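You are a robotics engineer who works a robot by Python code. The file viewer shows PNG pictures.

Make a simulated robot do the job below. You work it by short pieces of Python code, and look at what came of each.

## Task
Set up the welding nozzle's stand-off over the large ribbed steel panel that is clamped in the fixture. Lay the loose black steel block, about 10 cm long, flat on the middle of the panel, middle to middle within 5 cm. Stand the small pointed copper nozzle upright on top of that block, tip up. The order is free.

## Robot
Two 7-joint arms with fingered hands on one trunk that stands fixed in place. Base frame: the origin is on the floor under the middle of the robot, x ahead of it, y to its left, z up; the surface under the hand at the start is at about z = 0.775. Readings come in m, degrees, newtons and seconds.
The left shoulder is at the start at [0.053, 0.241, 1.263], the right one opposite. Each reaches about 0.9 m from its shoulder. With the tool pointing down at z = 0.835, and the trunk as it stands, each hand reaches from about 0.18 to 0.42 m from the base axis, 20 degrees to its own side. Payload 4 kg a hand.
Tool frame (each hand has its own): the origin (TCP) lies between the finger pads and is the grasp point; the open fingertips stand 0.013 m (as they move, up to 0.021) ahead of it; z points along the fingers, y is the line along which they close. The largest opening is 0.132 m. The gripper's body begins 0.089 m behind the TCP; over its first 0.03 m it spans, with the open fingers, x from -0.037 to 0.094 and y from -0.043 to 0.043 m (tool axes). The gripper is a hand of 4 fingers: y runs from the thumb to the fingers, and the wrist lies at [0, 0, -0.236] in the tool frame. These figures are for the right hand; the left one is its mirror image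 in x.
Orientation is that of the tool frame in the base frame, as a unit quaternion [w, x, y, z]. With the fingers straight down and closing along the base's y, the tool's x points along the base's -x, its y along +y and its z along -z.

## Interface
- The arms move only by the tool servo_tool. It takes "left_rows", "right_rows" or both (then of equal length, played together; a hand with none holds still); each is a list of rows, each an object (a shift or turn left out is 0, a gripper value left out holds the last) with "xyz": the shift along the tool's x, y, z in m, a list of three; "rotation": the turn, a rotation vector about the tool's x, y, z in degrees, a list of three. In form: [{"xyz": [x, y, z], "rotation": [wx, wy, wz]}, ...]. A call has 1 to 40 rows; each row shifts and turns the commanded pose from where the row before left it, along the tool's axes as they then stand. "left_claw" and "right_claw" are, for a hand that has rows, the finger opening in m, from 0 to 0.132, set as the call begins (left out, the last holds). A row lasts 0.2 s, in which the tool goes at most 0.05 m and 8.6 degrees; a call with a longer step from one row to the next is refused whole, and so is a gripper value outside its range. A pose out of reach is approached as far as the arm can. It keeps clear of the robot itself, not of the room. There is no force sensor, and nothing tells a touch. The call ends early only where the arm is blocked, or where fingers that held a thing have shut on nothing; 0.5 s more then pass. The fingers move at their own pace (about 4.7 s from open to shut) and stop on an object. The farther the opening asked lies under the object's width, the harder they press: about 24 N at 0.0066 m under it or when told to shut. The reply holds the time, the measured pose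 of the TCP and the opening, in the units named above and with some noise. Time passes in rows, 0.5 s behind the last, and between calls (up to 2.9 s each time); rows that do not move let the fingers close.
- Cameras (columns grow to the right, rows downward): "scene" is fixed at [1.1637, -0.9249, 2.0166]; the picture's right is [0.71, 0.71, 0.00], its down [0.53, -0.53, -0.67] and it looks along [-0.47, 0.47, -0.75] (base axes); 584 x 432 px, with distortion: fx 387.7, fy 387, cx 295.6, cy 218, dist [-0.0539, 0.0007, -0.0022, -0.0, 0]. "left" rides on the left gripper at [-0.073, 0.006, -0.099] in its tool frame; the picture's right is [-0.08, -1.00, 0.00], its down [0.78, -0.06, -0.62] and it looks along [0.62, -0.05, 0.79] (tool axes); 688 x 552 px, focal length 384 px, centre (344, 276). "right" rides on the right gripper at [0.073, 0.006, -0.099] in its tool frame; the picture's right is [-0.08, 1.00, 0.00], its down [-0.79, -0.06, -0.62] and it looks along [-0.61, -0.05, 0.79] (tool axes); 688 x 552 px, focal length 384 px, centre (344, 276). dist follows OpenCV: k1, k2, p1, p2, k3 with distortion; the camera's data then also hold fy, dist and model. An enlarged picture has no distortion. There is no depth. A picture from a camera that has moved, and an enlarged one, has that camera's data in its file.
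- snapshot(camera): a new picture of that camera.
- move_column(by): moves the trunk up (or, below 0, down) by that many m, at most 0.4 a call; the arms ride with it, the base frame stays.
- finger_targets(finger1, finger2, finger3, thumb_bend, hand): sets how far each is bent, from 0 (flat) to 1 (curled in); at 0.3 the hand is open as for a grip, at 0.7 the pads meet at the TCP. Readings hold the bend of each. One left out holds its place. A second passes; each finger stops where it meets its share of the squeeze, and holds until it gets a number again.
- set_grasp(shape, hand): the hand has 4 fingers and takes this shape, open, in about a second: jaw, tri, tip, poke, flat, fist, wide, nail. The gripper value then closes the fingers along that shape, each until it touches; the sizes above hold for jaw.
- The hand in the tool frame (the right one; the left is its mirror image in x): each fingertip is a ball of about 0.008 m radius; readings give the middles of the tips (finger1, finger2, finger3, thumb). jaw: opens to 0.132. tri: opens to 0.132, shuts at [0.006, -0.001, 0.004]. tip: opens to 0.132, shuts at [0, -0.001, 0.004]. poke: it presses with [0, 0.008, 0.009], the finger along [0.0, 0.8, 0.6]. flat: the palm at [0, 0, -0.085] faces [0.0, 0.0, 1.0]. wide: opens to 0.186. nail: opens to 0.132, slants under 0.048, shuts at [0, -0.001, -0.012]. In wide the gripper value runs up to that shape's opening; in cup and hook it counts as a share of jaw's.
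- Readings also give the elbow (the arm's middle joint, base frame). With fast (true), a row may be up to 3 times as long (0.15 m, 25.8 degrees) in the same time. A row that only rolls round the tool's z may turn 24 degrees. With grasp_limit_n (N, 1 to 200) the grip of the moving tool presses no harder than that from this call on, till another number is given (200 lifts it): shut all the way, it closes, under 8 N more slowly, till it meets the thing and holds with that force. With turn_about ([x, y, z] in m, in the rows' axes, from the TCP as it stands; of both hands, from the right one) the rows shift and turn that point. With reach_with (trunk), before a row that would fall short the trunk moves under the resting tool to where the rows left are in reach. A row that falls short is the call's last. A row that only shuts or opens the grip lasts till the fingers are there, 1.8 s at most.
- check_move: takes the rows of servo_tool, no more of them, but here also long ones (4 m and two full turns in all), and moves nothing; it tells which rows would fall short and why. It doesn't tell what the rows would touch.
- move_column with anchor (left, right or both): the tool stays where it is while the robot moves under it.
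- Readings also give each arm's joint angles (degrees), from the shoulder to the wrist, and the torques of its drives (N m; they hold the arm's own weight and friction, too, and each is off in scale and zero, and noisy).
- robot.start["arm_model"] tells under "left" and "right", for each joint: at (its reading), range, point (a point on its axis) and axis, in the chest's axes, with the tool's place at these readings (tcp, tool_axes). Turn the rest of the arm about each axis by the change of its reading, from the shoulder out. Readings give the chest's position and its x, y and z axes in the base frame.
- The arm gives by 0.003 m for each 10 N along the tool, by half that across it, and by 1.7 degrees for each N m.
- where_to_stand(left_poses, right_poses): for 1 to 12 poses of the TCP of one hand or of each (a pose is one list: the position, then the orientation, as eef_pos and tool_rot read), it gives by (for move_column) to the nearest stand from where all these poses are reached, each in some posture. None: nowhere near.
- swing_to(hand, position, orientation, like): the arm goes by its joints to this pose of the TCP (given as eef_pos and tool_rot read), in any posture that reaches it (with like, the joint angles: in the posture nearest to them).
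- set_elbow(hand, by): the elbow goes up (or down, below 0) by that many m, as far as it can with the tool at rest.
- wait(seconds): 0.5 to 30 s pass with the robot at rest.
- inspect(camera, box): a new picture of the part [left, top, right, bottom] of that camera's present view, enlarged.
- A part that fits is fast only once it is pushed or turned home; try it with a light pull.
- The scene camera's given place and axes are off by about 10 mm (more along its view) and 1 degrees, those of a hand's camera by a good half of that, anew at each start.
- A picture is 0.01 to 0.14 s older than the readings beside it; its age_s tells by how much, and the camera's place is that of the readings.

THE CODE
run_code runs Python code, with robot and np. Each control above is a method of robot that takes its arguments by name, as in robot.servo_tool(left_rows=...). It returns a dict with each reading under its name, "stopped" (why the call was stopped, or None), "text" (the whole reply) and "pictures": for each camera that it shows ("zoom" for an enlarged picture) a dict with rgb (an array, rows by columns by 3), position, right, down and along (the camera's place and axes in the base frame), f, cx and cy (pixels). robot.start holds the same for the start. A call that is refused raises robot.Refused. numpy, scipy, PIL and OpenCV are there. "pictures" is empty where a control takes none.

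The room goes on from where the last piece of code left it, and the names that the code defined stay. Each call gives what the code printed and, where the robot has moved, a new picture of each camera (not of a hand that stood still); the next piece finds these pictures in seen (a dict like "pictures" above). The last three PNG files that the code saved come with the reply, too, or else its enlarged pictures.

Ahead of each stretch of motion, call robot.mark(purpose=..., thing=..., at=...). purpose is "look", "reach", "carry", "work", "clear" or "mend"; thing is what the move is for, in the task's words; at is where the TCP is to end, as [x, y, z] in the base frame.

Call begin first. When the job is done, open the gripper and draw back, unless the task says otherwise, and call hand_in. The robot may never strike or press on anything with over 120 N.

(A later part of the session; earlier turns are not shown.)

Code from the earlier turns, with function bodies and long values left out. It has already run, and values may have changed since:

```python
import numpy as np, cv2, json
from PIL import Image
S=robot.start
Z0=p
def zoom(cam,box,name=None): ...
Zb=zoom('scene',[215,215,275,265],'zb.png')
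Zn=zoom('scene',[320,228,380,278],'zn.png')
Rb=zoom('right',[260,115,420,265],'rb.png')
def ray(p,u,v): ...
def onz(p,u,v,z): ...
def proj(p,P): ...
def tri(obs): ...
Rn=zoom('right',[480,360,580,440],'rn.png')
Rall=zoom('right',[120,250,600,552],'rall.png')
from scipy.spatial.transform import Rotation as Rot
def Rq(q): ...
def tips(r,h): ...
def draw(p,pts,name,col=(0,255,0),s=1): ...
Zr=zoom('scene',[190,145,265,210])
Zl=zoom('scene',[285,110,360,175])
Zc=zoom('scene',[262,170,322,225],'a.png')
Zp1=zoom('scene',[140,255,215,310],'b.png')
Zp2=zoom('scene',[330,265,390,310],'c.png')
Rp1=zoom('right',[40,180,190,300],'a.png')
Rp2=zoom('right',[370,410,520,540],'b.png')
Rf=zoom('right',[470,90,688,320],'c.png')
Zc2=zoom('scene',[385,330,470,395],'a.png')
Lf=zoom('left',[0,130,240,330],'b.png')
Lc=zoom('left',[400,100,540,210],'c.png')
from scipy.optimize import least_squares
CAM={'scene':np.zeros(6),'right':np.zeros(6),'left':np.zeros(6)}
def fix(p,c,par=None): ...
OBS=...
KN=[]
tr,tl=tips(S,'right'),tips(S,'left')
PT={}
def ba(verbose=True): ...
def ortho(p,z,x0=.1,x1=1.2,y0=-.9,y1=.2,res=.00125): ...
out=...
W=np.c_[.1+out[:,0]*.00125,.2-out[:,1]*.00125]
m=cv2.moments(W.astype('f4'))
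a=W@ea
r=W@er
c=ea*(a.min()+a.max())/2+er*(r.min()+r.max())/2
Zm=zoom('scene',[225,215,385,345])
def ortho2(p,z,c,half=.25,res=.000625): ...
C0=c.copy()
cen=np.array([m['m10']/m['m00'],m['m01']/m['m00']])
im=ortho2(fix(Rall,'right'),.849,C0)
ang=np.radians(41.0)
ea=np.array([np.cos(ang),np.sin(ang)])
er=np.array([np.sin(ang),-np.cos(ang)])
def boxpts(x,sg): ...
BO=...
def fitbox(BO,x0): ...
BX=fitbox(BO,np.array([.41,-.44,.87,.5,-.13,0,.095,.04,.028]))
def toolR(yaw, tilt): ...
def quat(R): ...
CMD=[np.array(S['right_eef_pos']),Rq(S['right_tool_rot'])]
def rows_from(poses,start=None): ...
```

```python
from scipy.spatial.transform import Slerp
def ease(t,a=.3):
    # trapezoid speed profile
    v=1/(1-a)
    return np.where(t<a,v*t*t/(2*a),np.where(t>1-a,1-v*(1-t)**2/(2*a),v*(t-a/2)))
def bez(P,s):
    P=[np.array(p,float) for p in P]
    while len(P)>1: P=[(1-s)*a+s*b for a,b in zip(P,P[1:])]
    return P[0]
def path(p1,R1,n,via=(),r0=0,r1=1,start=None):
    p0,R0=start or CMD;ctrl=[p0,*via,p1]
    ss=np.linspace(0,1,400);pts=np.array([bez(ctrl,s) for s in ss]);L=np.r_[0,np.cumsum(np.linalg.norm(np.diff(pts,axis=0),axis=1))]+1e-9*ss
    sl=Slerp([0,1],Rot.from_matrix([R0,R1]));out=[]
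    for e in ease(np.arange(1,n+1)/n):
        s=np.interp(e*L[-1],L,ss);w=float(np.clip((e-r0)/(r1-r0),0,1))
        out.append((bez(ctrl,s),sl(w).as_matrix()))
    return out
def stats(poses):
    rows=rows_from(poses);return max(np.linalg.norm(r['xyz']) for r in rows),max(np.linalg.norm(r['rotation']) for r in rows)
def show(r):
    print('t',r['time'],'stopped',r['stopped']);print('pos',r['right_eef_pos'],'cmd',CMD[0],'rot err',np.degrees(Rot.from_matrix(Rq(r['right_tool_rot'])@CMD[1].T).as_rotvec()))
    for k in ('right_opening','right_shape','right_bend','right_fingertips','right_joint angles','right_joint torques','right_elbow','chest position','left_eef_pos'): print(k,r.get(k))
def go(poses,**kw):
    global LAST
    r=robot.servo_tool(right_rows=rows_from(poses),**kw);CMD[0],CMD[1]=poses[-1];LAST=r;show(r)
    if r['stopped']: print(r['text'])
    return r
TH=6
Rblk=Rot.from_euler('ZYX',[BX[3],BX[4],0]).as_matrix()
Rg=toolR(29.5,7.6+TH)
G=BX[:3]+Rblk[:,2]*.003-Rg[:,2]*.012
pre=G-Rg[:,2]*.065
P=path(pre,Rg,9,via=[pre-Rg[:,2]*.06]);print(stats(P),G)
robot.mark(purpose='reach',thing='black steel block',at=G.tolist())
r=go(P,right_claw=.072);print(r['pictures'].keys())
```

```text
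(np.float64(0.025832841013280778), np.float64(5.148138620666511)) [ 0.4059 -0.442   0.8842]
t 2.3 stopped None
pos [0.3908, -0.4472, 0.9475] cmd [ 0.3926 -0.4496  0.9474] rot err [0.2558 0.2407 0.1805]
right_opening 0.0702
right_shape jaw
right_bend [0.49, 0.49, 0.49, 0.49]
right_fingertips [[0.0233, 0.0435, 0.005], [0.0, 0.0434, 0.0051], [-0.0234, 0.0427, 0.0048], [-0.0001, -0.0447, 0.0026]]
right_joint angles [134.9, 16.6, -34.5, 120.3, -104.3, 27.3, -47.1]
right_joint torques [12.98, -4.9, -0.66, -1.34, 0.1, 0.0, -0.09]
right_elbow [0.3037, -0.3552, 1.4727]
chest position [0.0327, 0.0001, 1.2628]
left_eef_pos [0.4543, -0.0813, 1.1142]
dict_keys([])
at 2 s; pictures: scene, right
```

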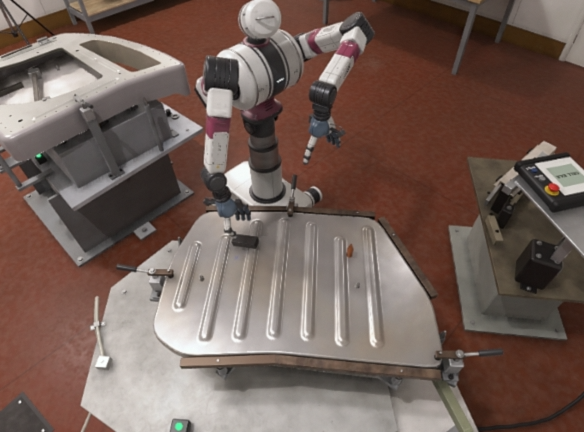

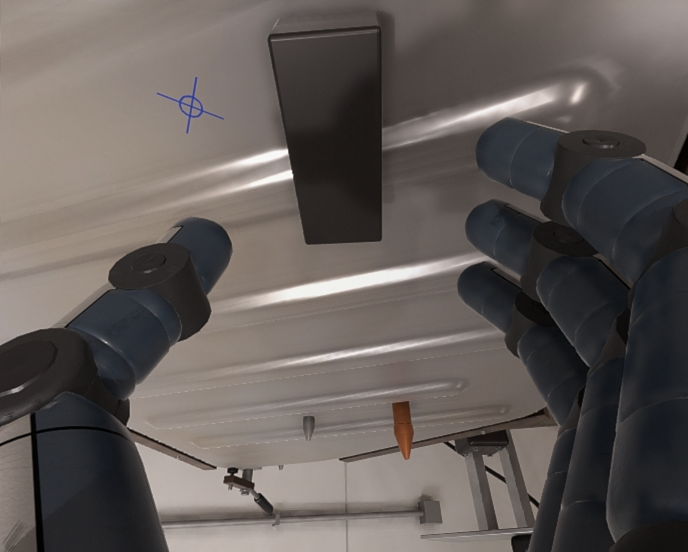

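```python
r=robot.snapshot(camera='right');print(r['text']);R1=r['pictures']['right'];print({a:(b if a!='rgb' else b.shape) for a,b in R1.items()})
R1b=zoom('right',[140,0,460,260]);R1n=zoom('right',[210,380,430,510])
draw(fix(R1b,'right'),[PT[k] for k in ('cross','b0','b1','b2','b3')],'a.png')
draw(fix(R1n,'right'),[PT[k] for k in ('ntip','pin2','pin2b','c2s','c2h','pin3')],'b.png')
for k in ('cross','b0','b1','b2','b3'): print(k,proj(fix(R1b,'right'),PT[k]))
for k in ('ntip','pin2','pin2b','c2s','c2h','pin3'): print(k,proj(fix(R1n,'right'),PT[k]))
Z1=zoom('scene',[205,200,275,260]);draw(fix(Z1,'scene'),tips(LAST,'right'),'c.png')
```

```text
taken
{'position': array([ 0.3067, -0.4867,  1.0274]), 'right': array([-0.4287,  0.9032,  0.0237]), 'down': array([0.5713, 0.2506, 0.7816]), 'along': array([ 0.6999,  0.3486, -0.6234]), 'f': 383.6, 'cx': 344.0, 'cy': 276.0, 'age_s': 0.03, 'rgb': (552, 688, 3)}
cross [107.5635 216.3569]
b0 [274.852   65.9122]
b1 [506.9602  48.2954]
b2 [511.133  502.6271]
b3 [355.6172 510.0354]
ntip [611.7089 318.7782]
pin2 [303.404  261.0542]
pin2b [306.605  189.5641]
c2s [ 58.5232 415.68  ]
c2h [105.4048 430.6621]
pin3 [218.114  353.2107]
at 2 s; pictures: a.png, b.png, c.png
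```

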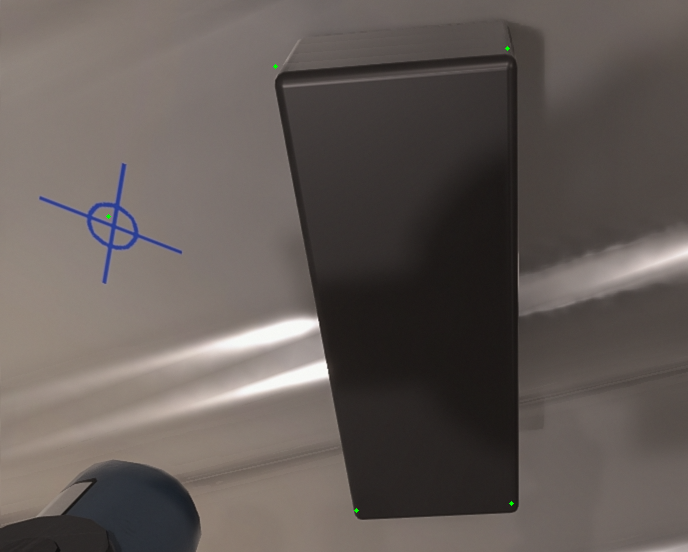

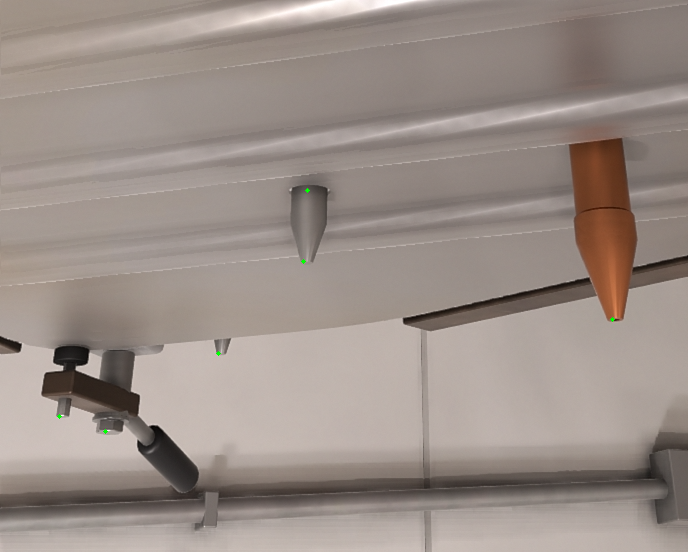

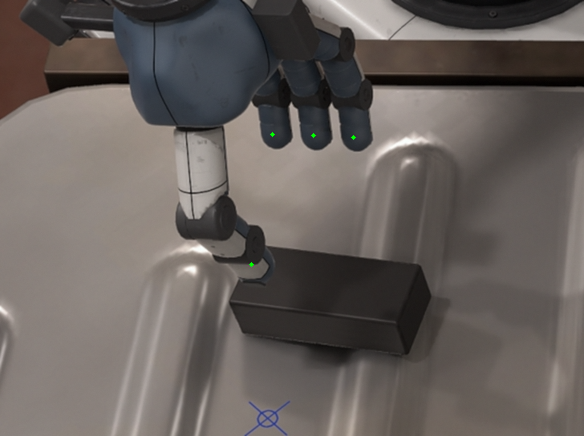

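```python
for k,uv in {'cross':(113,226),'b0':(279,79),'b1':(513,61),'b2':(516,510),'b3':(358,517)}.items(): OBS[k].append(('right',R1b,*uv,4))
for k,uv in {'ntip':(616,319),'pin2':(308,262),'pin2b':(309,190),'c2s':(62,416),'c2h':(109,432),'pin3':(221,353)}.items(): OBS[k].append(('right',R1n,*uv,2.5))
for uv,P in zip([(276,134),(316,135),(356,137)],tips(LAST,'right')): KN.append(('scene',Z1,*uv,.0015,P))
for uv,P in zip([(505,150),(491,224),(479,285),(204,245)],tips(LAST,'right')): KN.append(('right',R1,*uv,.0015,P))
ba()
BO+=[('right',R1b,275,75,(-1,-1,1)),('right',R1b,517,57,(-1,1,1)),('right',R1b,519,512,(1,1,1)),('right',R1b,355,520,(1,-1,1)),('right',R1b,301,36,(-1,-1,-1)),('right',R1b,505,20,(-1,1,-1))]
BX=fitbox(BO,BX)
Rblk=Rot.from_euler('ZYX',[BX[3],BX[4],0]).as_matrix()
Rg=toolR(np.degrees(BX[3]),-np.degrees(BX[4])+TH)
G=BX[:3]+Rblk[:,2]*.003-Rg[:,2]*.005+Rg[:,1]*.001
print(G)
assert np.linalg.norm(G-[.4075,-.441,.8775])<.005
robot.mark(purpose='reach',thing='black steel block',at=G.tolist())
r=go(path(G,Rg,6),right_claw=.058)
```

```text
scene [  1.4446  -2.6896 -20.2661] [-1.0786 -0.0975  0.8753]
right [-2.4624  4.3661 10.578 ] [-0.6149  0.1254 -0.1364]
left [ 2.5897  1.7761 -3.7952] [-0.242   0.0438  0.1834]
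cross [ 0.4297 -0.5055  0.8495] [0.0009 0.0008 0.0013] [[-0.4, -0.1], [0.8, 0.6], [-1.9, -3.9]]
b0 [ 0.3759 -0.4812  0.8754] [0.0008 0.0007 0.0014] [[0.0, -0.2], [0.8, 2.0], [0.2, -3.6]]
b1 [ 0.3571 -0.4481  0.8764] [0.0007 0.0007 0.0015] [[-0.1, -0.4], [1.4, 1.6], [-1.1, -3.6]]
b2 [ 0.437  -0.403   0.8893] [0.0008 0.0008 0.0012] [[-0.3, -0.4], [0.9, 0.9], [-1.6, -2.7]]
b3 [ 0.456  -0.4357  0.8881] [0.0009 0.0008 0.0012] [[-1.6, 0.6], [1.6, 1.5], [0.5, -2.2]]
ntip [ 0.7238 -0.2062  0.9183] [0.0012 0.0014 0.0013] [[0.6, -1.3], [-0.5, -0.8], [-2.3, 0.1]]
pin1 [ 0.4123 -0.6535  0.8792] [0.0011 0.0011 0.0013] [[-0.7, -0.1], [0.4, 0.2]]
pin2 [ 0.8274 -0.2907  0.8801] [0.0014 0.0016 0.0015] [[0.4, -0.6], [-0.1, -0.7], [-2.4, -0.0]]
pin1b [ 0.4128 -0.6538  0.849 ] [0.0014 0.0013 0.0018] [[0.3, 0.0], [-0.4, -0.2]]
pin2b [ 0.8276 -0.2904  0.8496] [0.0015 0.0017 0.0016] [[-0.0, 0.0], [0.6, -0.6], [-0.6, 0.3]]
pin3 [ 1.1411 -0.2289  0.8532] [0.0021 0.0026 0.0023] [[0.1, -0.2], [0.3, -0.7], [-1.5, 0.7]]
c2s [ 1.1682 -0.3192  0.8893] [0.0021 0.0025 0.0023] [[-0.1, 0.1], [1.0, -0.5], [-1.5, 0.8]]
c2h [ 1.2136 -0.2789  0.8894] [0.0023 0.0027 0.0024] [[0.3, -0.4], [0.4, -0.3], [-1.9, -0.2]]
rs [ 1.111  -0.4303  0.8531] [0.0021 0.0024 0.0023] [[-0.4, 0.4], [0.9, 0.3]]
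c1s [ 0.4286 -0.221   0.8907] [0.0016 0.0014 0.0024] [[-0.2, -0.2], [-0.0, -0.2]]
c1h [ 0.3915 -0.1742  0.8906] [0.0018 0.0015 0.0027] [[-0.2, -0.2], [-0.0, -0.1]]
c1e [ 0.4438 -0.2229  0.8813] [0.0018 0.0017 0.003 ] [[2.0, 1.2], [0.5, 2.0]]
c1f [ 0.4279 -0.2356  0.8813] [0.0019 0.0017 0.003 ] [[0.6, 0.4], [0.2, 0.7]]
cost 22.542437646473896 known [ 1.5  0.7  1.4  0.7  0.6  0.1 -0.3  0.4  0.3  1.1  0.5  0.3  0.8  0.4
 -0.2 -0.2 -0.8  1.5 -0.5  1.   0.4  1.1 -0.   1.   0.4 -0.4 -0.1  0.3
 -0.4  0.   0.3 -0.2 -0.6  0.1 -0.5  0.3 -0.4  0.3  0.  -0.9 -0.2 -0.2
 -0.5 -0.2 -1.5  0.2]
[ 0.4078 -0.4409  0.8696] [29.4546 -7.6989  1.359 ] [0.0938 0.0388 0.0277] [-1.1 -1.6 -0.7 -1.2 -0.2 -1.2 -1.9  0.   0.1 -0.2  1.6 -0.2 -0.3  0.9
  1.3  2.3  0.8  1.5  0.7  1.   0.3  1.1  2.6  0.8  0.6 -0.   1.  -1.1
 -1.7 -2.2 -2.4 -1.2  1.5 -1.5 -2.6  0.5  1.5 -0.6]
[ 0.4059 -0.4408  0.8775]
t 5.1 stopped stopped in row 6 (right hand): the arm was blocked; the commanded pose is now the measured one
pos [0.3987, -0.4387, 0.9023] cmd [ 0.4059 -0.4408  0.8775] rot err [0.8214 2.4453 2.401 ]
right_opening 0.0579
right_shape jaw
right_bend [0.49, 0.53, 0.53, 0.53]
right_fingertips [[0.0231, 0.0424, 0.0065], [0.0001, 0.0362, 0.0053], [-0.0227, 0.0358, 0.0063], [-0.0002, -0.0382, 0.0023]]
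right_joint angles [127.9, 20.0, -28.9, 115.3, -104.5, 24.2, -47.5]
right_joint torques [11.8, -3.38, 0.81, -0.11, 0.01, 0.13, -0.06]
right_elbow [0.3238, -0.3731, 1.4312]
chest position [0.0323, 0.0001, 1.2628]
left_eef_pos [0.454, -0.0812, 1.1139]
time: 5.1
left_eef_pos: [0.454, -0.0812, 1.1139]
left_tool_rot: [0.001, 0.0, 1.0, 0.001]
left_opening: 0.1317
left_shape: jaw
left_bend: [0.3, 0.3, 0.3, 0.3]
left_fingertips: [[-0.023, 0.0735, 0.0055], [0.0005, 0.0737, 0.0043], [0.0232, 0.0741, 0.0052], [0.0007, -0.0762, 0.0032]]
left_joint angles: [122.0, -0.5, 67.4, 87.0, 124.2, 72.2, -14.3]
left_joint torques: [11.54, 3.12, 8.19, -3.26, 0.05, -0.01, 0.04]
left_elbow: [0.3531, 0.2103, 1.4317]
right_eef_pos: [0.3987, -0.4387, 0.9023]
right_tool_rot: [0.096, -0.271, 0.957, 0.045]
right_opening: 0.0579
right_shape: jaw
right_bend: [0.49, 0.53, 0.53, 0.53]
right_fingertips: [[0.0231, 0.0424, 0.0065], [0.0001, 0.0362, 0.0053], [-0.0227, 0.0358, 0.0063], [-0.0002, -0.0382, 0.0023]]
right_joint angles: [127.9, 20.0, -28.9, 115.3, -104.5, 24.2, -47.5]
right_joint torques: [11.8, -3.38, 0.81, -0.11, 0.01, 0.13, -0.06]
right_elbow: [0.3238, -0.3731, 1.4312]
right joints allow a turn about the tool's z of: [220.0, -170.0]
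trunk travel left (down, up): [-0.275, 0.076]
chest position: [0.0323, 0.0001, 1.2628]
chest axes: [[0.9999, 0.0, -0.0132], [0.0, 1.0, -0.0001], [0.0132, 0.0001, 0.9999]]
stopped in row 6 (right hand): the arm was blocked; the commanded pose is now the measured one
at 5 s; pictures: scene, right
```

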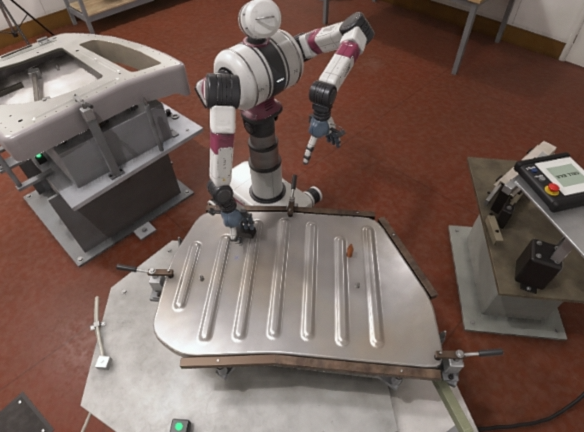

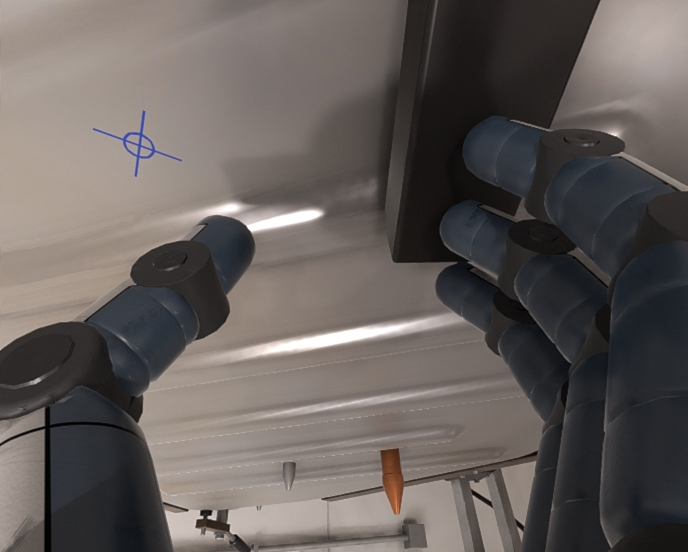

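```python
CMD[0]=np.array(LAST['right_eef_pos']);CMD[1]=Rq(LAST['right_tool_rot'])
Z2=zoom('scene',[205,200,275,260]);draw(fix(Z2,'scene'),list(tips(LAST,'right'))+[PT[k] for k in ('cross','b0','b1','b2','b3')],'a.png')
R2=robot.snapshot(camera='right')['pictures']['right'];draw(fix(R2,'right'),list(tips(LAST,'right'))+[PT[k] for k in ('cross','b0','b1','b2','b3','ntip','pin2')],'b.png')
L2=zoom('left',[540,90,688,260]);draw(fix(L2,'left'),list(tips(LAST,'right'))+[PT[k] for k in ('cross','b0','b1','b2','b3')],'c.png')
print(tips(LAST,'right'))
```

```text
[[ 0.3581 -0.4136  0.8926]
 [ 0.3804 -0.4073  0.8983]
 [ 0.3998 -0.3959  0.9021]
 [ 0.4194 -0.4707  0.8988]]
at 5 s; pictures: a.png, b.png, c.png
```

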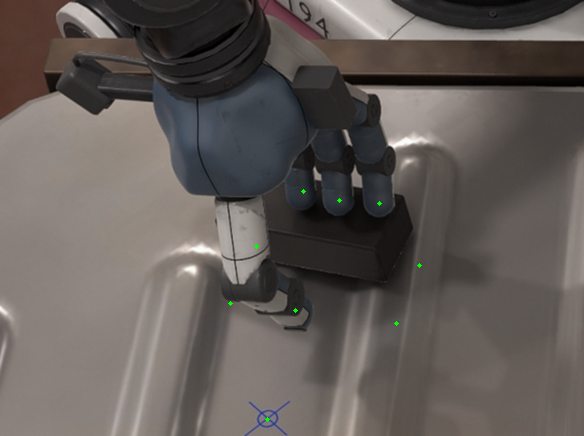

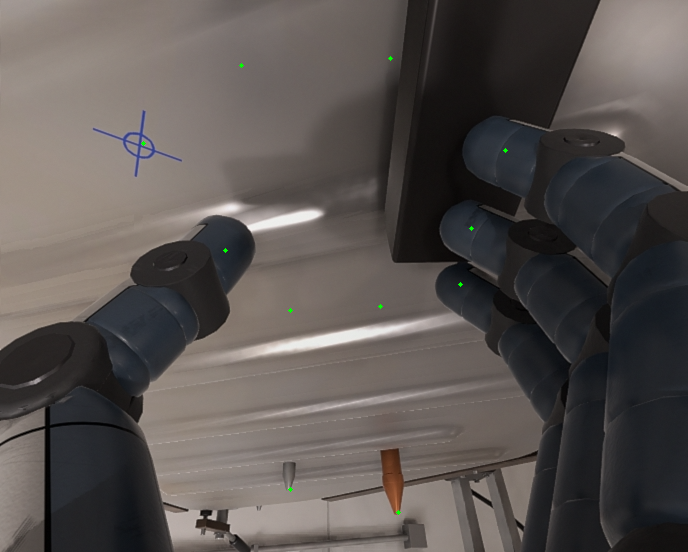

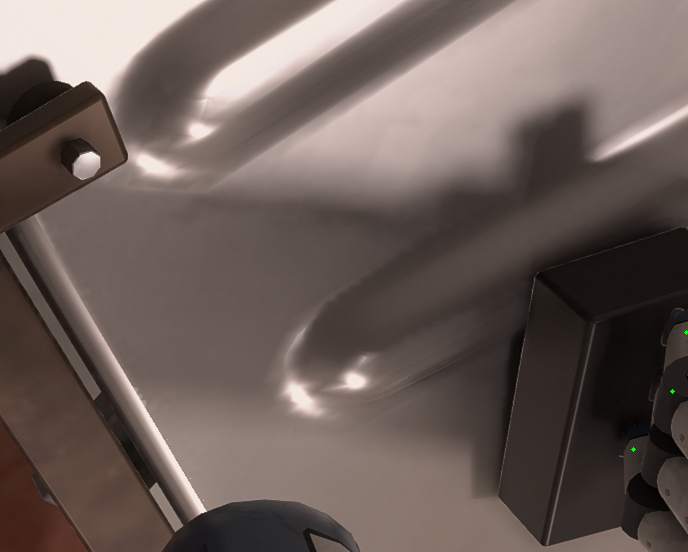

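```python
def bright(p,g=.5):
    q=dict(p);q['rgb']=(255*(p['rgb']/255.)**g).astype('u1');return q
Z2b=zoom('scene',[225,212,265,246]);Image.fromarray(bright(Z2b)['rgb']).save('a.png')
R2b=zoom('right',[330,0,680,280]);Image.fromarray(bright(R2b)['rgb']).save('b.png')
L2b=zoom('left',[598,150,688,270]);Image.fromarray(bright(L2b)['rgb']).save('c.png')
```

```text
at 5 s; pictures: a.png, b.png, c.png
```

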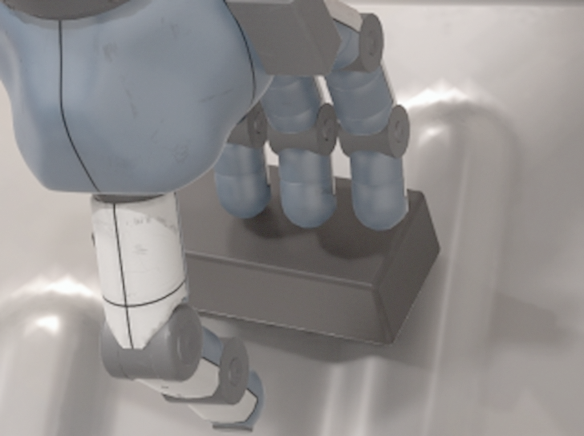

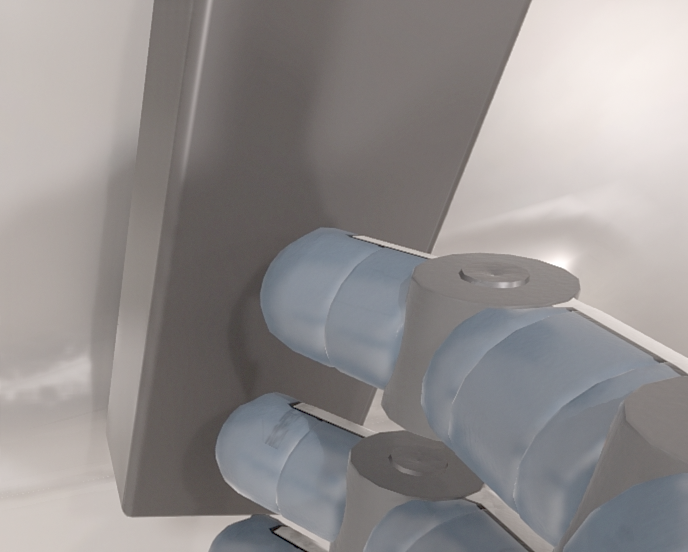

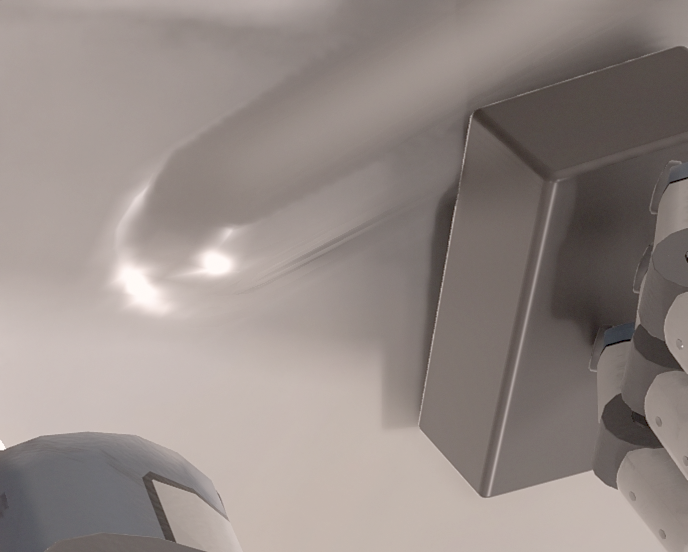

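```python
DIM=BX[6:].copy();BX0=BX.copy()
def fitpose(BO,x0,EO=()):
    def res(x):
        X=np.r_[x,DIM];r=[]
        for c,p,u,v,sg in BO:
            q=fix(p,c);P=boxpts(X,sg);r+=list((proj(q,P)-[u,v])*((P-q['position'])@q['along'])/q['f']*1000*(.4 if c=='left' else 1))
        for c,p,u,v,s0,s1 in EO:
            o,d=ray(fix(p,c),u,v);A,B=boxpts(X,s0),boxpts(X,s1);n=np.cross(d,B-A);r.append((A-o)@n/np.linalg.norm(n)*1000)
        return r
    o=least_squares(res,x0[:6],x_scale=.01);print(o.x[:3],np.degrees(o.x[3:6]),np.round(o.fun,1));return np.r_[o.x,DIM]
BO2=[('scene',Z2b,422,190,(1,1,1)),('scene',Z2b,375,286,(1,-1,1)),('scene',Z2b,392,346,(1,-1,-1)),('scene',Z2b,441,249,(1,1,-1)),
('right',R2b,124,518,(1,-1,1)),('right',R2b,106,432,(1,-1,-1)),
('left',L2b,551,178,(1,1,1)),('left',L2b,471,111,(1,1,-1)),('left',L2b,684,44,(1,-1,-1)),('left',L2b,418,427,(-1,1,-1)),('left',L2b,485,499,(-1,1,1))]
EO2=[('right',R2b,531,0,(-1,1,1),(1,1,1)),('right',R2b,433,250,(-1,1,1),(1,1,1)),('right',R2b,153,0,(-1,-1,-1),(1,-1,-1)),('right',R2b,200,0,(-1,-1,1),(1,-1,1))]
BX=fitpose(BO2,BX0,EO2)
for sg in [(-1,1,-1),(-1,-1,-1),(1,1,-1),(1,-1,-1)]: print(boxpts(BX,sg))
```

```text
[ 0.3641 -0.4152  0.871 ] [26.5116 -5.9804  0.3438] [-0.1  0.  -0.6  0.5 -0.2  0.2 -0.6  0.1 -0.2  1.1 -0.1  0.6 -0.5  0.
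 -0.9 -0.1 -1.4 -0.2 -0.5 -0.  -0.3  0.2 -0.3 -0.2  0.2  0.4]
[ 0.3149 -0.418   0.8525]
[ 0.3323 -0.4527  0.8522]
[ 0.3984 -0.3764  0.8622]
[ 0.4157 -0.411   0.862 ]
at 5 s; pictures: none, as the robot has not moved
```

```python
Rblk=Rot.from_euler('ZYX',[BX[3],BX[4],0]).as_matrix()
Rg=toolR(np.degrees(BX[3]),-np.degrees(BX[4])+TH)
G=BX[:3]+Rblk[:,2]*.003-Rg[:,2]*.005+Rg[:,1]*.001
pre=G-Rg[:,2]*.04
robot.mark(purpose='mend',thing='black steel block',at=pre.tolist())
P=path(pre,Rg,6,via=[CMD[0]+[-.003,0,.028],pre+[0,0,.012]],r0=.15);print(stats(P),G)
r=go(P,right_claw=.07)
R3=robot.snapshot(camera='right')['pictures']['right']
SG=[(a,b,c) for a in (-1,1) for b in (-1,1) for c in (-1,1)]
draw(fix(bright(R3,.7),'right'),[boxpts(BX,s) for s in SG],'a.png')
Z3=zoom('scene',[205,195,275,255]);draw(fix(bright(Z3,.7),'scene'),[boxpts(BX,s) for s in SG],'b.png')
```

```text
(np.float64(0.014935192141923516), np.float64(1.5861115816529487)) [ 0.3624 -0.4149  0.8789]
t 7.0 stopped None
pos [0.3562, -0.4185, 0.9163] cmd [ 0.355  -0.4187  0.918 ] rot err [ 0.1879 -0.7079 -0.1318]
right_opening 0.0695
right_shape jaw
right_bend [0.49, 0.49, 0.49, 0.49]
right_fingertips [[0.024, 0.0431, 0.0058], [-0.0002, 0.0429, 0.0051], [-0.0227, 0.0434, 0.0055], [0.0002, -0.0444, 0.0032]]
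right_joint angles [136.1, 24.7, -28.3, 128.0, -77.0, 15.7, -75.6]
right_joint torques [10.89, -5.46, 0.77, -0.73, -0.11, 0.18, -0.07]
right_elbow [0.2855, -0.3976, 1.4618]
chest position [0.0327, 0.0002, 1.2634]
left_eef_pos [0.4544, -0.0812, 1.1138]
at 7 s; pictures: scene, right, a.png, b.png
```

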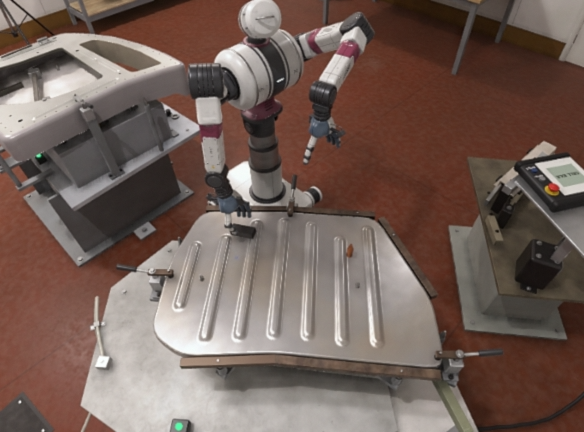

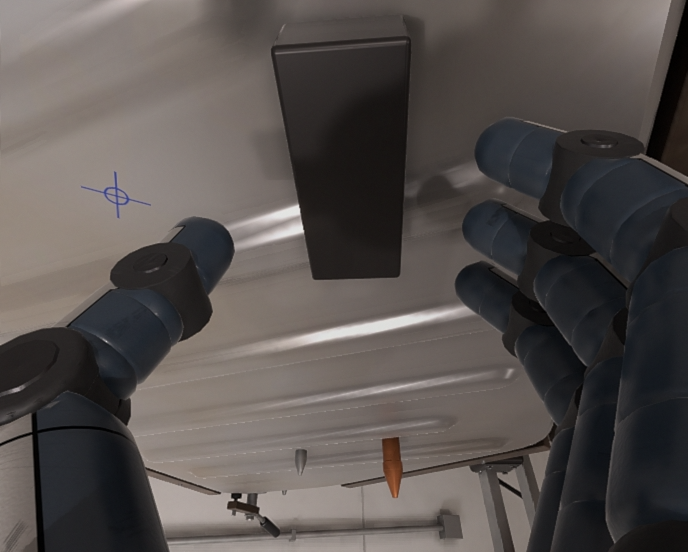

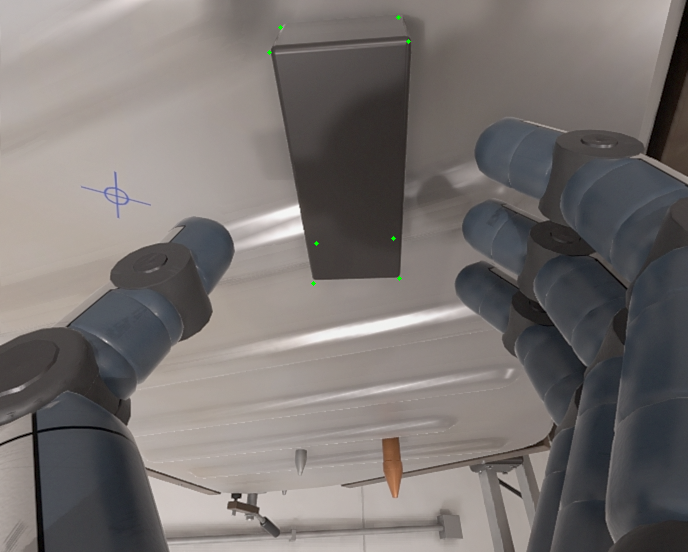

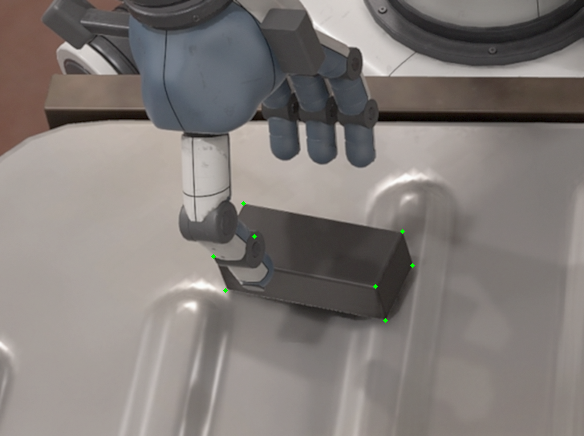

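```python
robot.mark(purpose='reach',thing='black steel block',at=G.tolist())
r=go(path(G,Rg,5),right_claw=.06)
if not r['stopped']:
    r=go([(G,Rg)],right_claw=0.0)
R4=robot.snapshot(camera='right')['pictures']['right']
draw(fix(bright(R4,.6),'right'),[boxpts(BX,s) for s in SG],'a.png')
Z4=zoom('scene',[218,208,268,250]);draw(fix(bright(Z4,.6),'scene'),[boxpts(BX,s) for s in SG],'b.png')
```

```text
t 8.4 stopped None
pos [0.3655, -0.416, 0.877] cmd [ 0.3624 -0.4149  0.8789] rot err [ 0.1879 -0.7079 -0.1318]
right_opening 0.0592
right_shape jaw
right_bend [0.52, 0.52, 0.52, 0.52]
right_fingertips [[0.0223, 0.038, 0.0057], [-0.0004, 0.038, 0.0043], [-0.023, 0.0381, 0.0062], [0.0001, -0.0387, 0.0031]]
right_joint angles [126.2, 22.7, -25.5, 123.9, -67.9, 20.9, -80.9]
right_joint torques [12.07, -4.16, 0.28, -0.26, 0.05, 0.2, -0.13]
right_elbow [0.3213, -0.3857, 1.4221]
chest position [0.0324, 0.0, 1.2632]
left_eef_pos [0.4542, -0.0813, 1.1138]
t 10.2 stopped None
pos [0.3654, -0.4158, 0.8765] cmd [ 0.3624 -0.4149  0.8789] rot err [ 0.2901 -0.6966  0.0169]
right_opening 0.0353
right_shape jaw
right_bend [0.59, 0.59, 0.59, 0.6]
right_fingertips [[0.0231, 0.027, 0.0057], [0.0002, 0.0258, 0.0049], [-0.0222, 0.0261, 0.0051], [-0.0003, -0.0263, 0.0022]]
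right_joint angles [126.2, 22.8, -25.5, 123.9, -68.0, 20.9, -80.9]
right_joint torques [13.47, -3.61, -0.31, -0.97, 0.01, -0.01, -0.07]
right_elbow [0.321, -0.3871, 1.4207]
chest position [0.0326, 0.0, 1.2632]
left_eef_pos [0.4543, -0.0814, 1.1137]
at 10 s; pictures: scene, right, a.png, b.png
```

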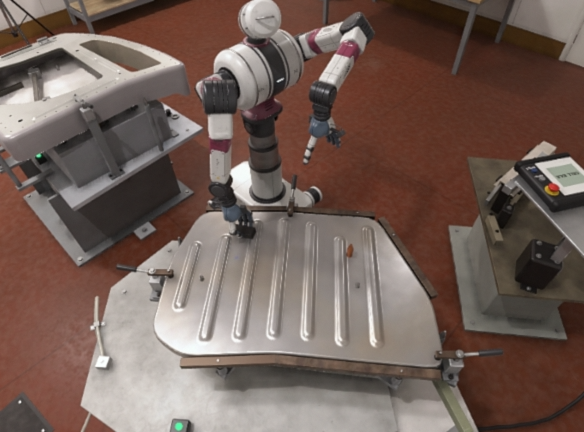

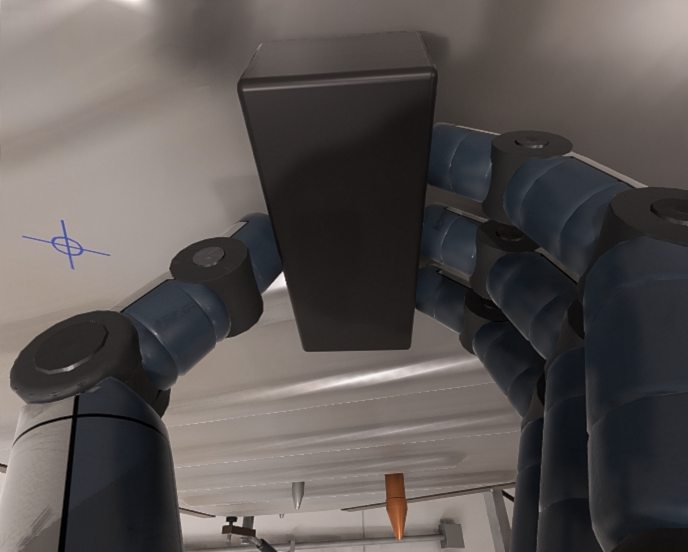

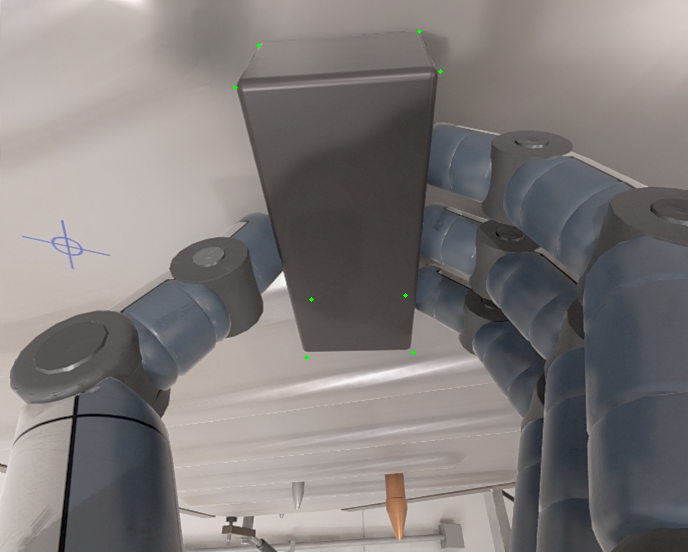

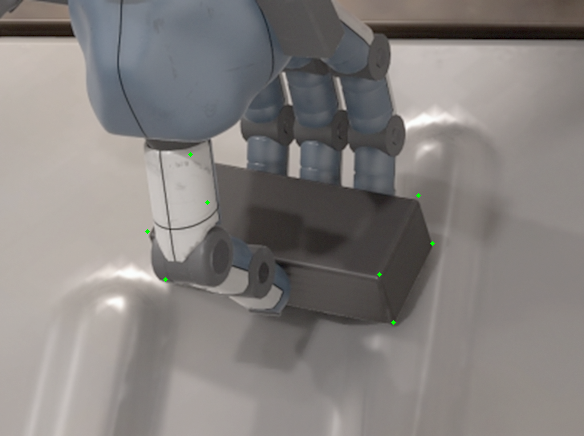

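```python
def meas(r=None):
    r=r or LAST;return np.array(r['right_eef_pos']),Rq(r['right_tool_rot'])
CMD[0],CMD[1]=meas()
BO4=[('right',R4,236,82,(-1,-1,1)),('right',R4,438,69,(-1,1,1)),('right',R4,412,349,(1,1,1)),('right',R4,303,352,(1,-1,1)),('right',R4,260,43,(-1,-1,-1)),('right',R4,419,31,(-1,1,-1)),
('scene',Z4,417,198,(1,1,1)),('scene',Z4,379,277,(1,-1,1)),('scene',Z4,392,324,(1,-1,-1)),('scene',Z4,432,245,(1,1,-1))]
BX=fitpose(BO4,BX)
p,R=meas();Tb=R.T@(BX[:3]-p);Rrel=R.T@Rot.from_euler('ZYX',BX[3:6]).as_matrix();print(Tb)
MID=np.r_[C0-.002*ea,.8500+DIM[2]/2]
Rp=Rot.from_euler('Z',-49,degrees=True).as_matrix()@Rrel.T;PL=MID-Rp@Tb;print(MID,PL,Rp)
hov=PL+[0,0,.025]
P=path(hov,Rp,17,via=[CMD[0]+[0,0,.085],CMD[0]+[.02,0,.085],hov+[-.02,0,.05],hov+[0,0,.045]],r0=.07,r1=.95);print(stats(P))
print(np.array([q for q,_ in P]))
c=robot.check_move(right_rows=rows_from(P+[(PL,Rp)]));print(c['text'])
if 'every row is in reach' in c['text']:
    robot.mark(purpose='carry',thing='black steel block',at=PL.tolist())
    r=go(P)
    R5=robot.snapshot(camera='right')['pictures']['right']
    Z5=zoom('scene',[262,245,332,300])
    p,R=meas();BXp=np.r_[p+R@Tb,Rot.from_matrix(R@Rrel).as_euler('ZYX'),DIM]
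    draw(fix(bright(R5,.6),'right'),[boxpts(BXp,s) for s in SG],'a.png');draw(fix(bright(Z5,.6),'scene'),[boxpts(BXp,s) for s in SG],'b.png')
```

```text
[ 0.3641 -0.4155  0.8698] [26.2133 -6.0335  1.1093] [-0.1  0.1  0.1 -0.1 -0.3  0.3  0.6  0.4 -0.2 -0.3  0.2 -0.4  0.2 -0.1
 -0.4  0.3  0.4  0.3  0.   0.1]
[0.0024 0.0009 0.0063]
[ 0.6468 -0.4186  0.8639] [ 0.6473 -0.4204  0.8705] [[-0.6575  0.7509  0.0623]
 [ 0.7444  0.6601 -0.1004]
 [-0.1165 -0.0197 -0.993 ]]
(np.float64(0.029488359741907645), np.float64(7.208207421233716))
[[ 0.3654 -0.4158  0.8794]
 [ 0.3656 -0.4158  0.8881]
 [ 0.367  -0.4158  0.9024]
 [ 0.3738 -0.4159  0.9214]
 [ 0.3936 -0.4162  0.9377]
 [ 0.4219 -0.4167  0.9456]
 [ 0.4512 -0.4172  0.9486]
 [ 0.4807 -0.4177  0.9492]
 [ 0.5102 -0.4182  0.9483]
 [ 0.5396 -0.4187  0.9462]
 [ 0.5689 -0.4192  0.9428]
 [ 0.5979 -0.4196  0.9377]
 [ 0.6228 -0.42    0.9303]
 [ 0.6398 -0.4203  0.9196]
 [ 0.6464 -0.4204  0.907 ]
 [ 0.6473 -0.4204  0.8983]
 [ 0.6473 -0.4204  0.8955]]
every row is in reach
right fingertips at the last pose, as now bent (base frame): [[0.651, -0.387, 0.864], [0.665, -0.405, 0.867], [0.68, -0.422, 0.869], [0.626, -0.439, 0.87]]
t 14.6 stopped None
pos [0.6453, -0.4212, 0.8982] cmd [ 0.6473 -0.4204  0.8955] rot err [-0.1801 -0.1688 -0.4026]
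right_opening 0.0349
right_shape jaw
right_bend [0.59, 0.59, 0.59, 0.6]
right_fingertips [[0.0231, 0.027, 0.0057], [0.0002, 0.0258, 0.0049], [-0.0222, 0.0261, 0.0051], [-0.0003, -0.0263, 0.0022]]
right_joint angles [104.9, 22.7, 12.5, 55.8, -30.9, -46.5, -39.8]
right_joint torques [25.42, -2.0, 3.24, -7.01, -0.28, 0.17, -0.05]
right_elbow [0.371, -0.3649, 1.3144]
chest position [0.0352, -0.0013, 1.264]
left_eef_pos [0.4537, -0.0824, 1.1131]
at 15 s; pictures: scene, right, a.png, b.png
```

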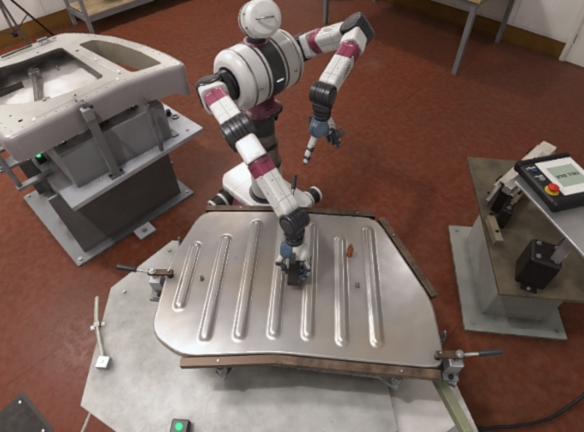

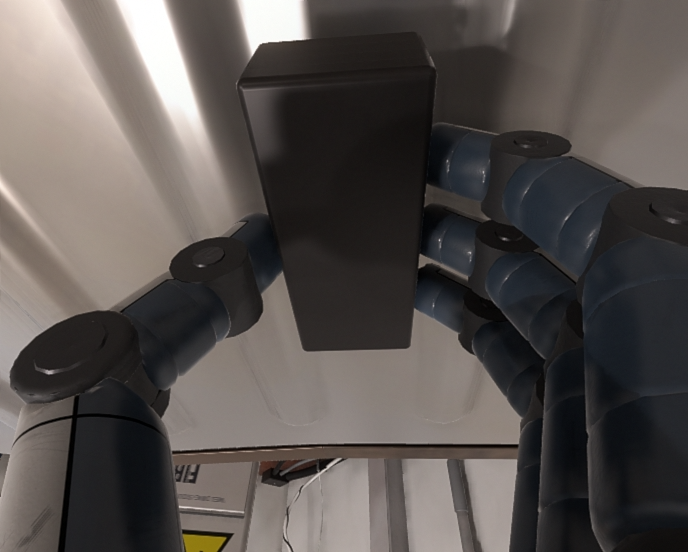

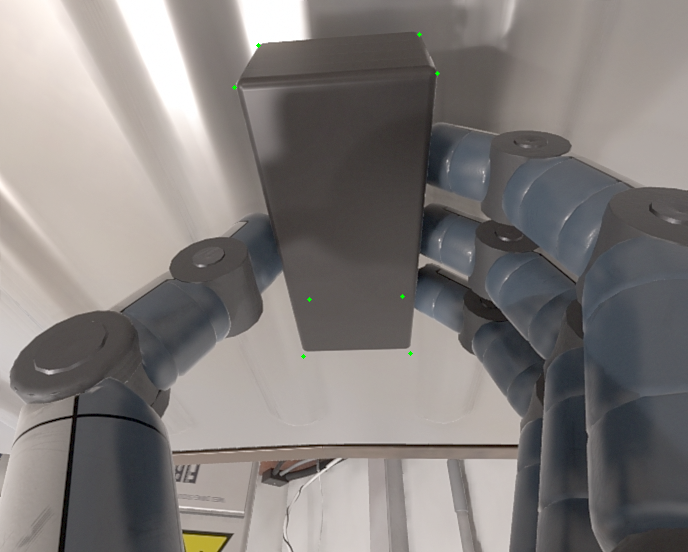

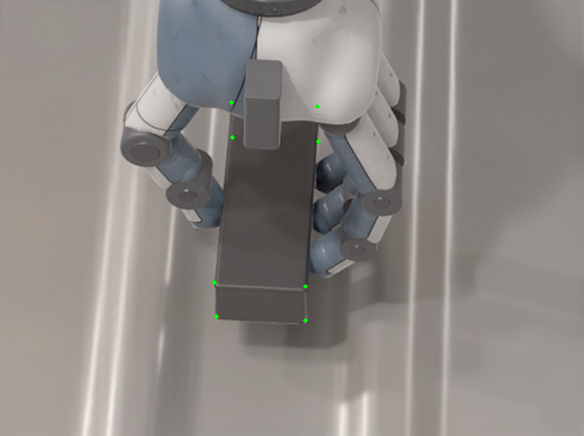

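```python
im=ortho2(fix(bright(Z5,.8),'scene'),.850,C0,.125,.0003125)
def o2(P,half=.125,res=.0003125): return (int(round((half+(P[:2]-C0)@ea)/res)),int(round((half+(P[:2]-C0)@er)/res)))
BT=np.r_[MID,np.radians(-49),0,0,DIM]
cv2.polylines(im,[np.array([o2(boxpts(BT,s)) for s in [(-1,-1,-1),(1,-1,-1),(1,1,-1),(-1,1,-1)]])],True,(0,255,0),1)
Image.fromarray(im).save('a.png');print(BXp[:3],np.degrees(BXp[3:6]))
```

```text
[ 0.6448 -0.4194  0.8916] [-49.4026  -0.2466   0.0101]
at 15 s; pictures: a.png
```

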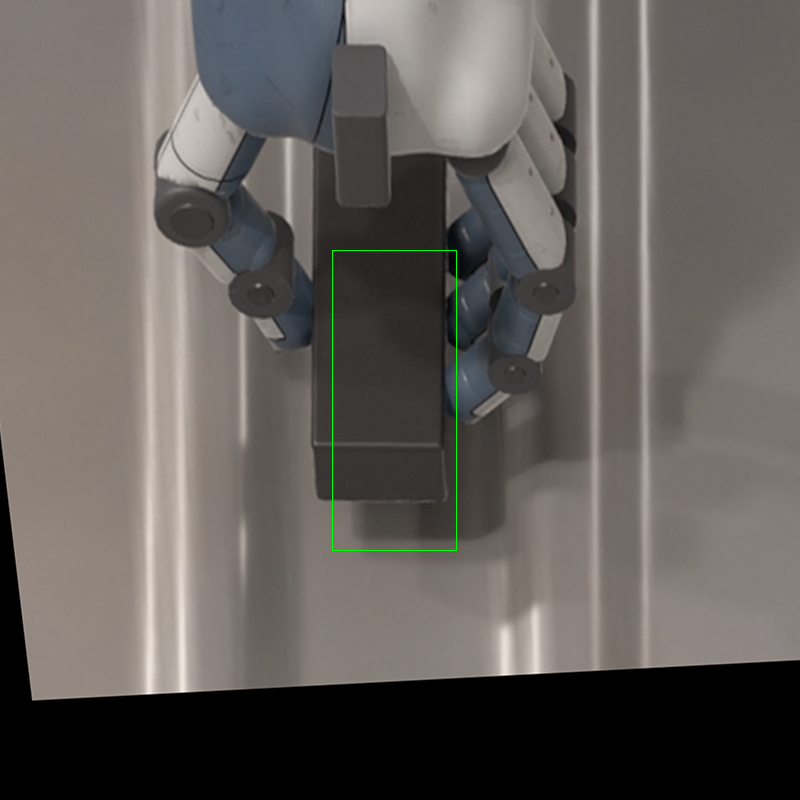

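```python
CMD[0],CMD[1]=meas()
PL2=PL+np.r_[.001*ea,-.0005]
robot.mark(purpose='carry',thing='black steel block',at=PL2.tolist())
r=go(path(PL2,Rp,6))
Z6=zoom('scene',[272,255,322,297]);p,R=meas();BXp=np.r_[p+R@Tb,Rot.from_matrix(R@Rrel).as_euler('ZYX'),DIM];print(BXp[:3],np.degrees(BXp[3:6]))
draw(fix(bright(Z6,.6),'scene'),[boxpts(BXp,s) for s in SG],'b.png')
```

```text
t 15.9 stopped None
pos [0.6478, -0.4206, 0.8712] cmd [ 0.6481 -0.4197  0.87  ] rot err [-0.1581  0.2175  0.0917]
right_opening 0.0349
right_shape jaw
right_bend [0.59, 0.59, 0.59, 0.6]
right_fingertips [[0.0234, 0.0265, 0.005], [0.0002, 0.0258, 0.0049], [-0.0222, 0.0261, 0.0051], [-0.0003, -0.0263, 0.0022]]
right_joint angles [100.4, 22.0, 13.5, 51.8, -30.2, -46.1, -41.0]
right_joint torques [21.42, -2.0, 3.94, -5.69, 0.12, 0.36, -0.14]
right_elbow [0.374, -0.3657, 1.289]
chest position [0.0331, -0.0002, 1.2644]
left_eef_pos [0.4529, -0.0819, 1.1132]
[ 0.6472 -0.4188  0.8646] [-48.9083   0.0236  -0.2678]
at 16 s; pictures: scene, right, b.png
```

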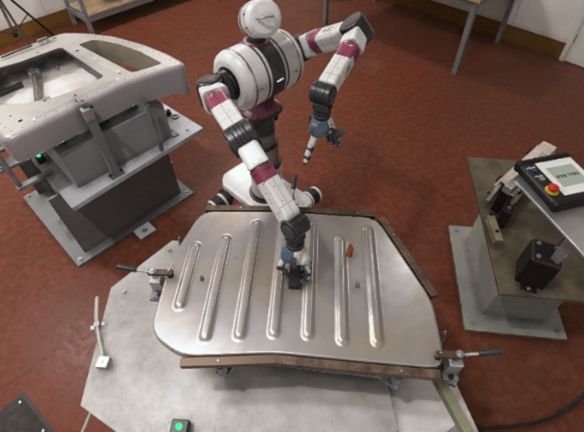

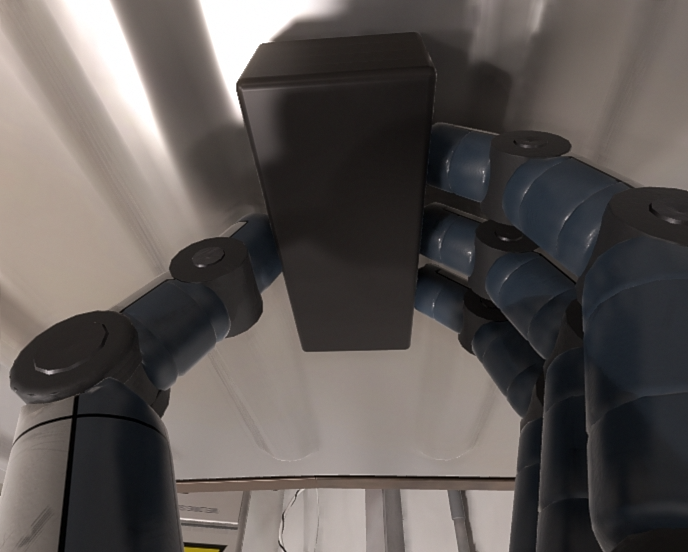

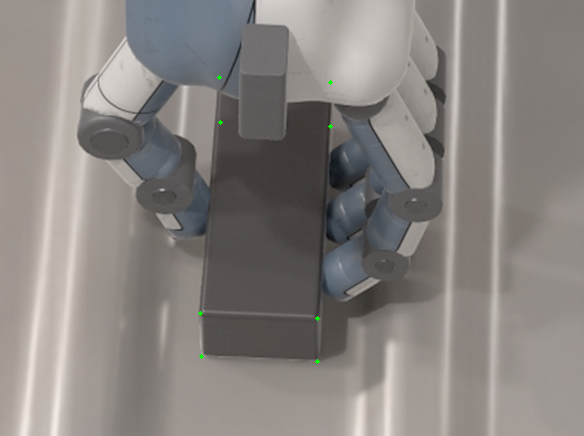

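```python
Zn2=zoom('scene',[330,232,370,266]);draw(fix(Zn2,'scene'),[PT['ntip'],np.r_[PT['ntip'][:2],.85]],'a.png')
def prof(p,c,uv,ax):
    o,d=ray(fix(p,c),*uv);t=(ax[:2]-o[:2])@d[:2]/(d[:2]@d[:2]);P=o+t*d
    return round(float(P[2]),4),round(float((d[0]*(P-ax)[1]-d[1]*(P-ax)[0])/np.linalg.norm(d[:2])),4)
for uv in [(241,157),(347,129),(289,282),(402,252),(290,292),(412,261),(309,343),(435,309),(412,462),(445,455)]: print(uv,prof(Rn,'right',uv,PT['ntip']))
Rn_=toolR(-20,18)@Rot.from_euler('x',-3,degrees=True).as_matrix()
print(Rn_@np.array([0,.019,.005]),Rn_@np.array([0,-.02,.0022]))
GZ=.8845
CT=np.array([0,-.0003,.0036])
GN=np.r_[PT['ntip'][:2],GZ]-Rn_@CT
preN=GN-Rn_[:,2]*.06
CMD[0],CMD[1]=PL2,Rp
PN=path(preN,Rn_,13,via=[CMD[0]+[0,0,.10],CMD[0]+[0,.005,.11],preN+[-.008,-.02,.045],preN-Rn_[:,2]*.035],r0=.12,r1=.9);print(stats(PN));print(np.array([q for q,_ in PN]))
print(robot.check_move(right_rows=rows_from(PN+[(GN,Rn_),(GN+[0,0,.07],Rn_),(np.array([.646,-.418,.95]),Rn_),(np.array([.646,-.418,.915]),Rn_)]))['text'])
```

```text
(241, 157) (0.8487, -0.0104)
(347, 129) (0.8493, 0.0109)
(289, 282) (0.8779, -0.011)
(402, 252) (0.8782, 0.0107)
(290, 292) (0.88, -0.0116)
(412, 261) (0.8805, 0.0117)
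(309, 343) (0.8912, -0.0119)
(435, 309) (0.8912, 0.0119)
(412, 462) (0.9184, -0.003)
(445, 455) (0.9186, 0.0028)
[ 0.0077  0.0177 -0.0038] [-0.0058 -0.019  -0.0031]
(np.float64(0.03413681378836446), np.float64(4.4718990594748815))
[[ 0.6481 -0.4197  0.8743]
 [ 0.6481 -0.4196  0.8875]
 [ 0.6484 -0.418   0.9093]
 [ 0.6505 -0.4086  0.9381]
 [ 0.6563 -0.3836  0.96  ]
 [ 0.6636 -0.3522  0.9709]
 [ 0.6711 -0.3193  0.9763]
 [ 0.6787 -0.2861  0.9783]
 [ 0.6863 -0.2529  0.9771]
 [ 0.6934 -0.2236  0.9718]
 [ 0.6991 -0.2059  0.9609]
 [ 0.703  -0.2022  0.9491]
 [ 0.7043 -0.2023  0.9449]]
every row is in reach
right fingertips at the last pose, as now bent (base frame): [[0.635, -0.387, 0.903], [0.656, -0.394, 0.91], [0.677, -0.401, 0.917], [0.638, -0.443, 0.91]]
at 16 s; pictures: scene, a.png
```

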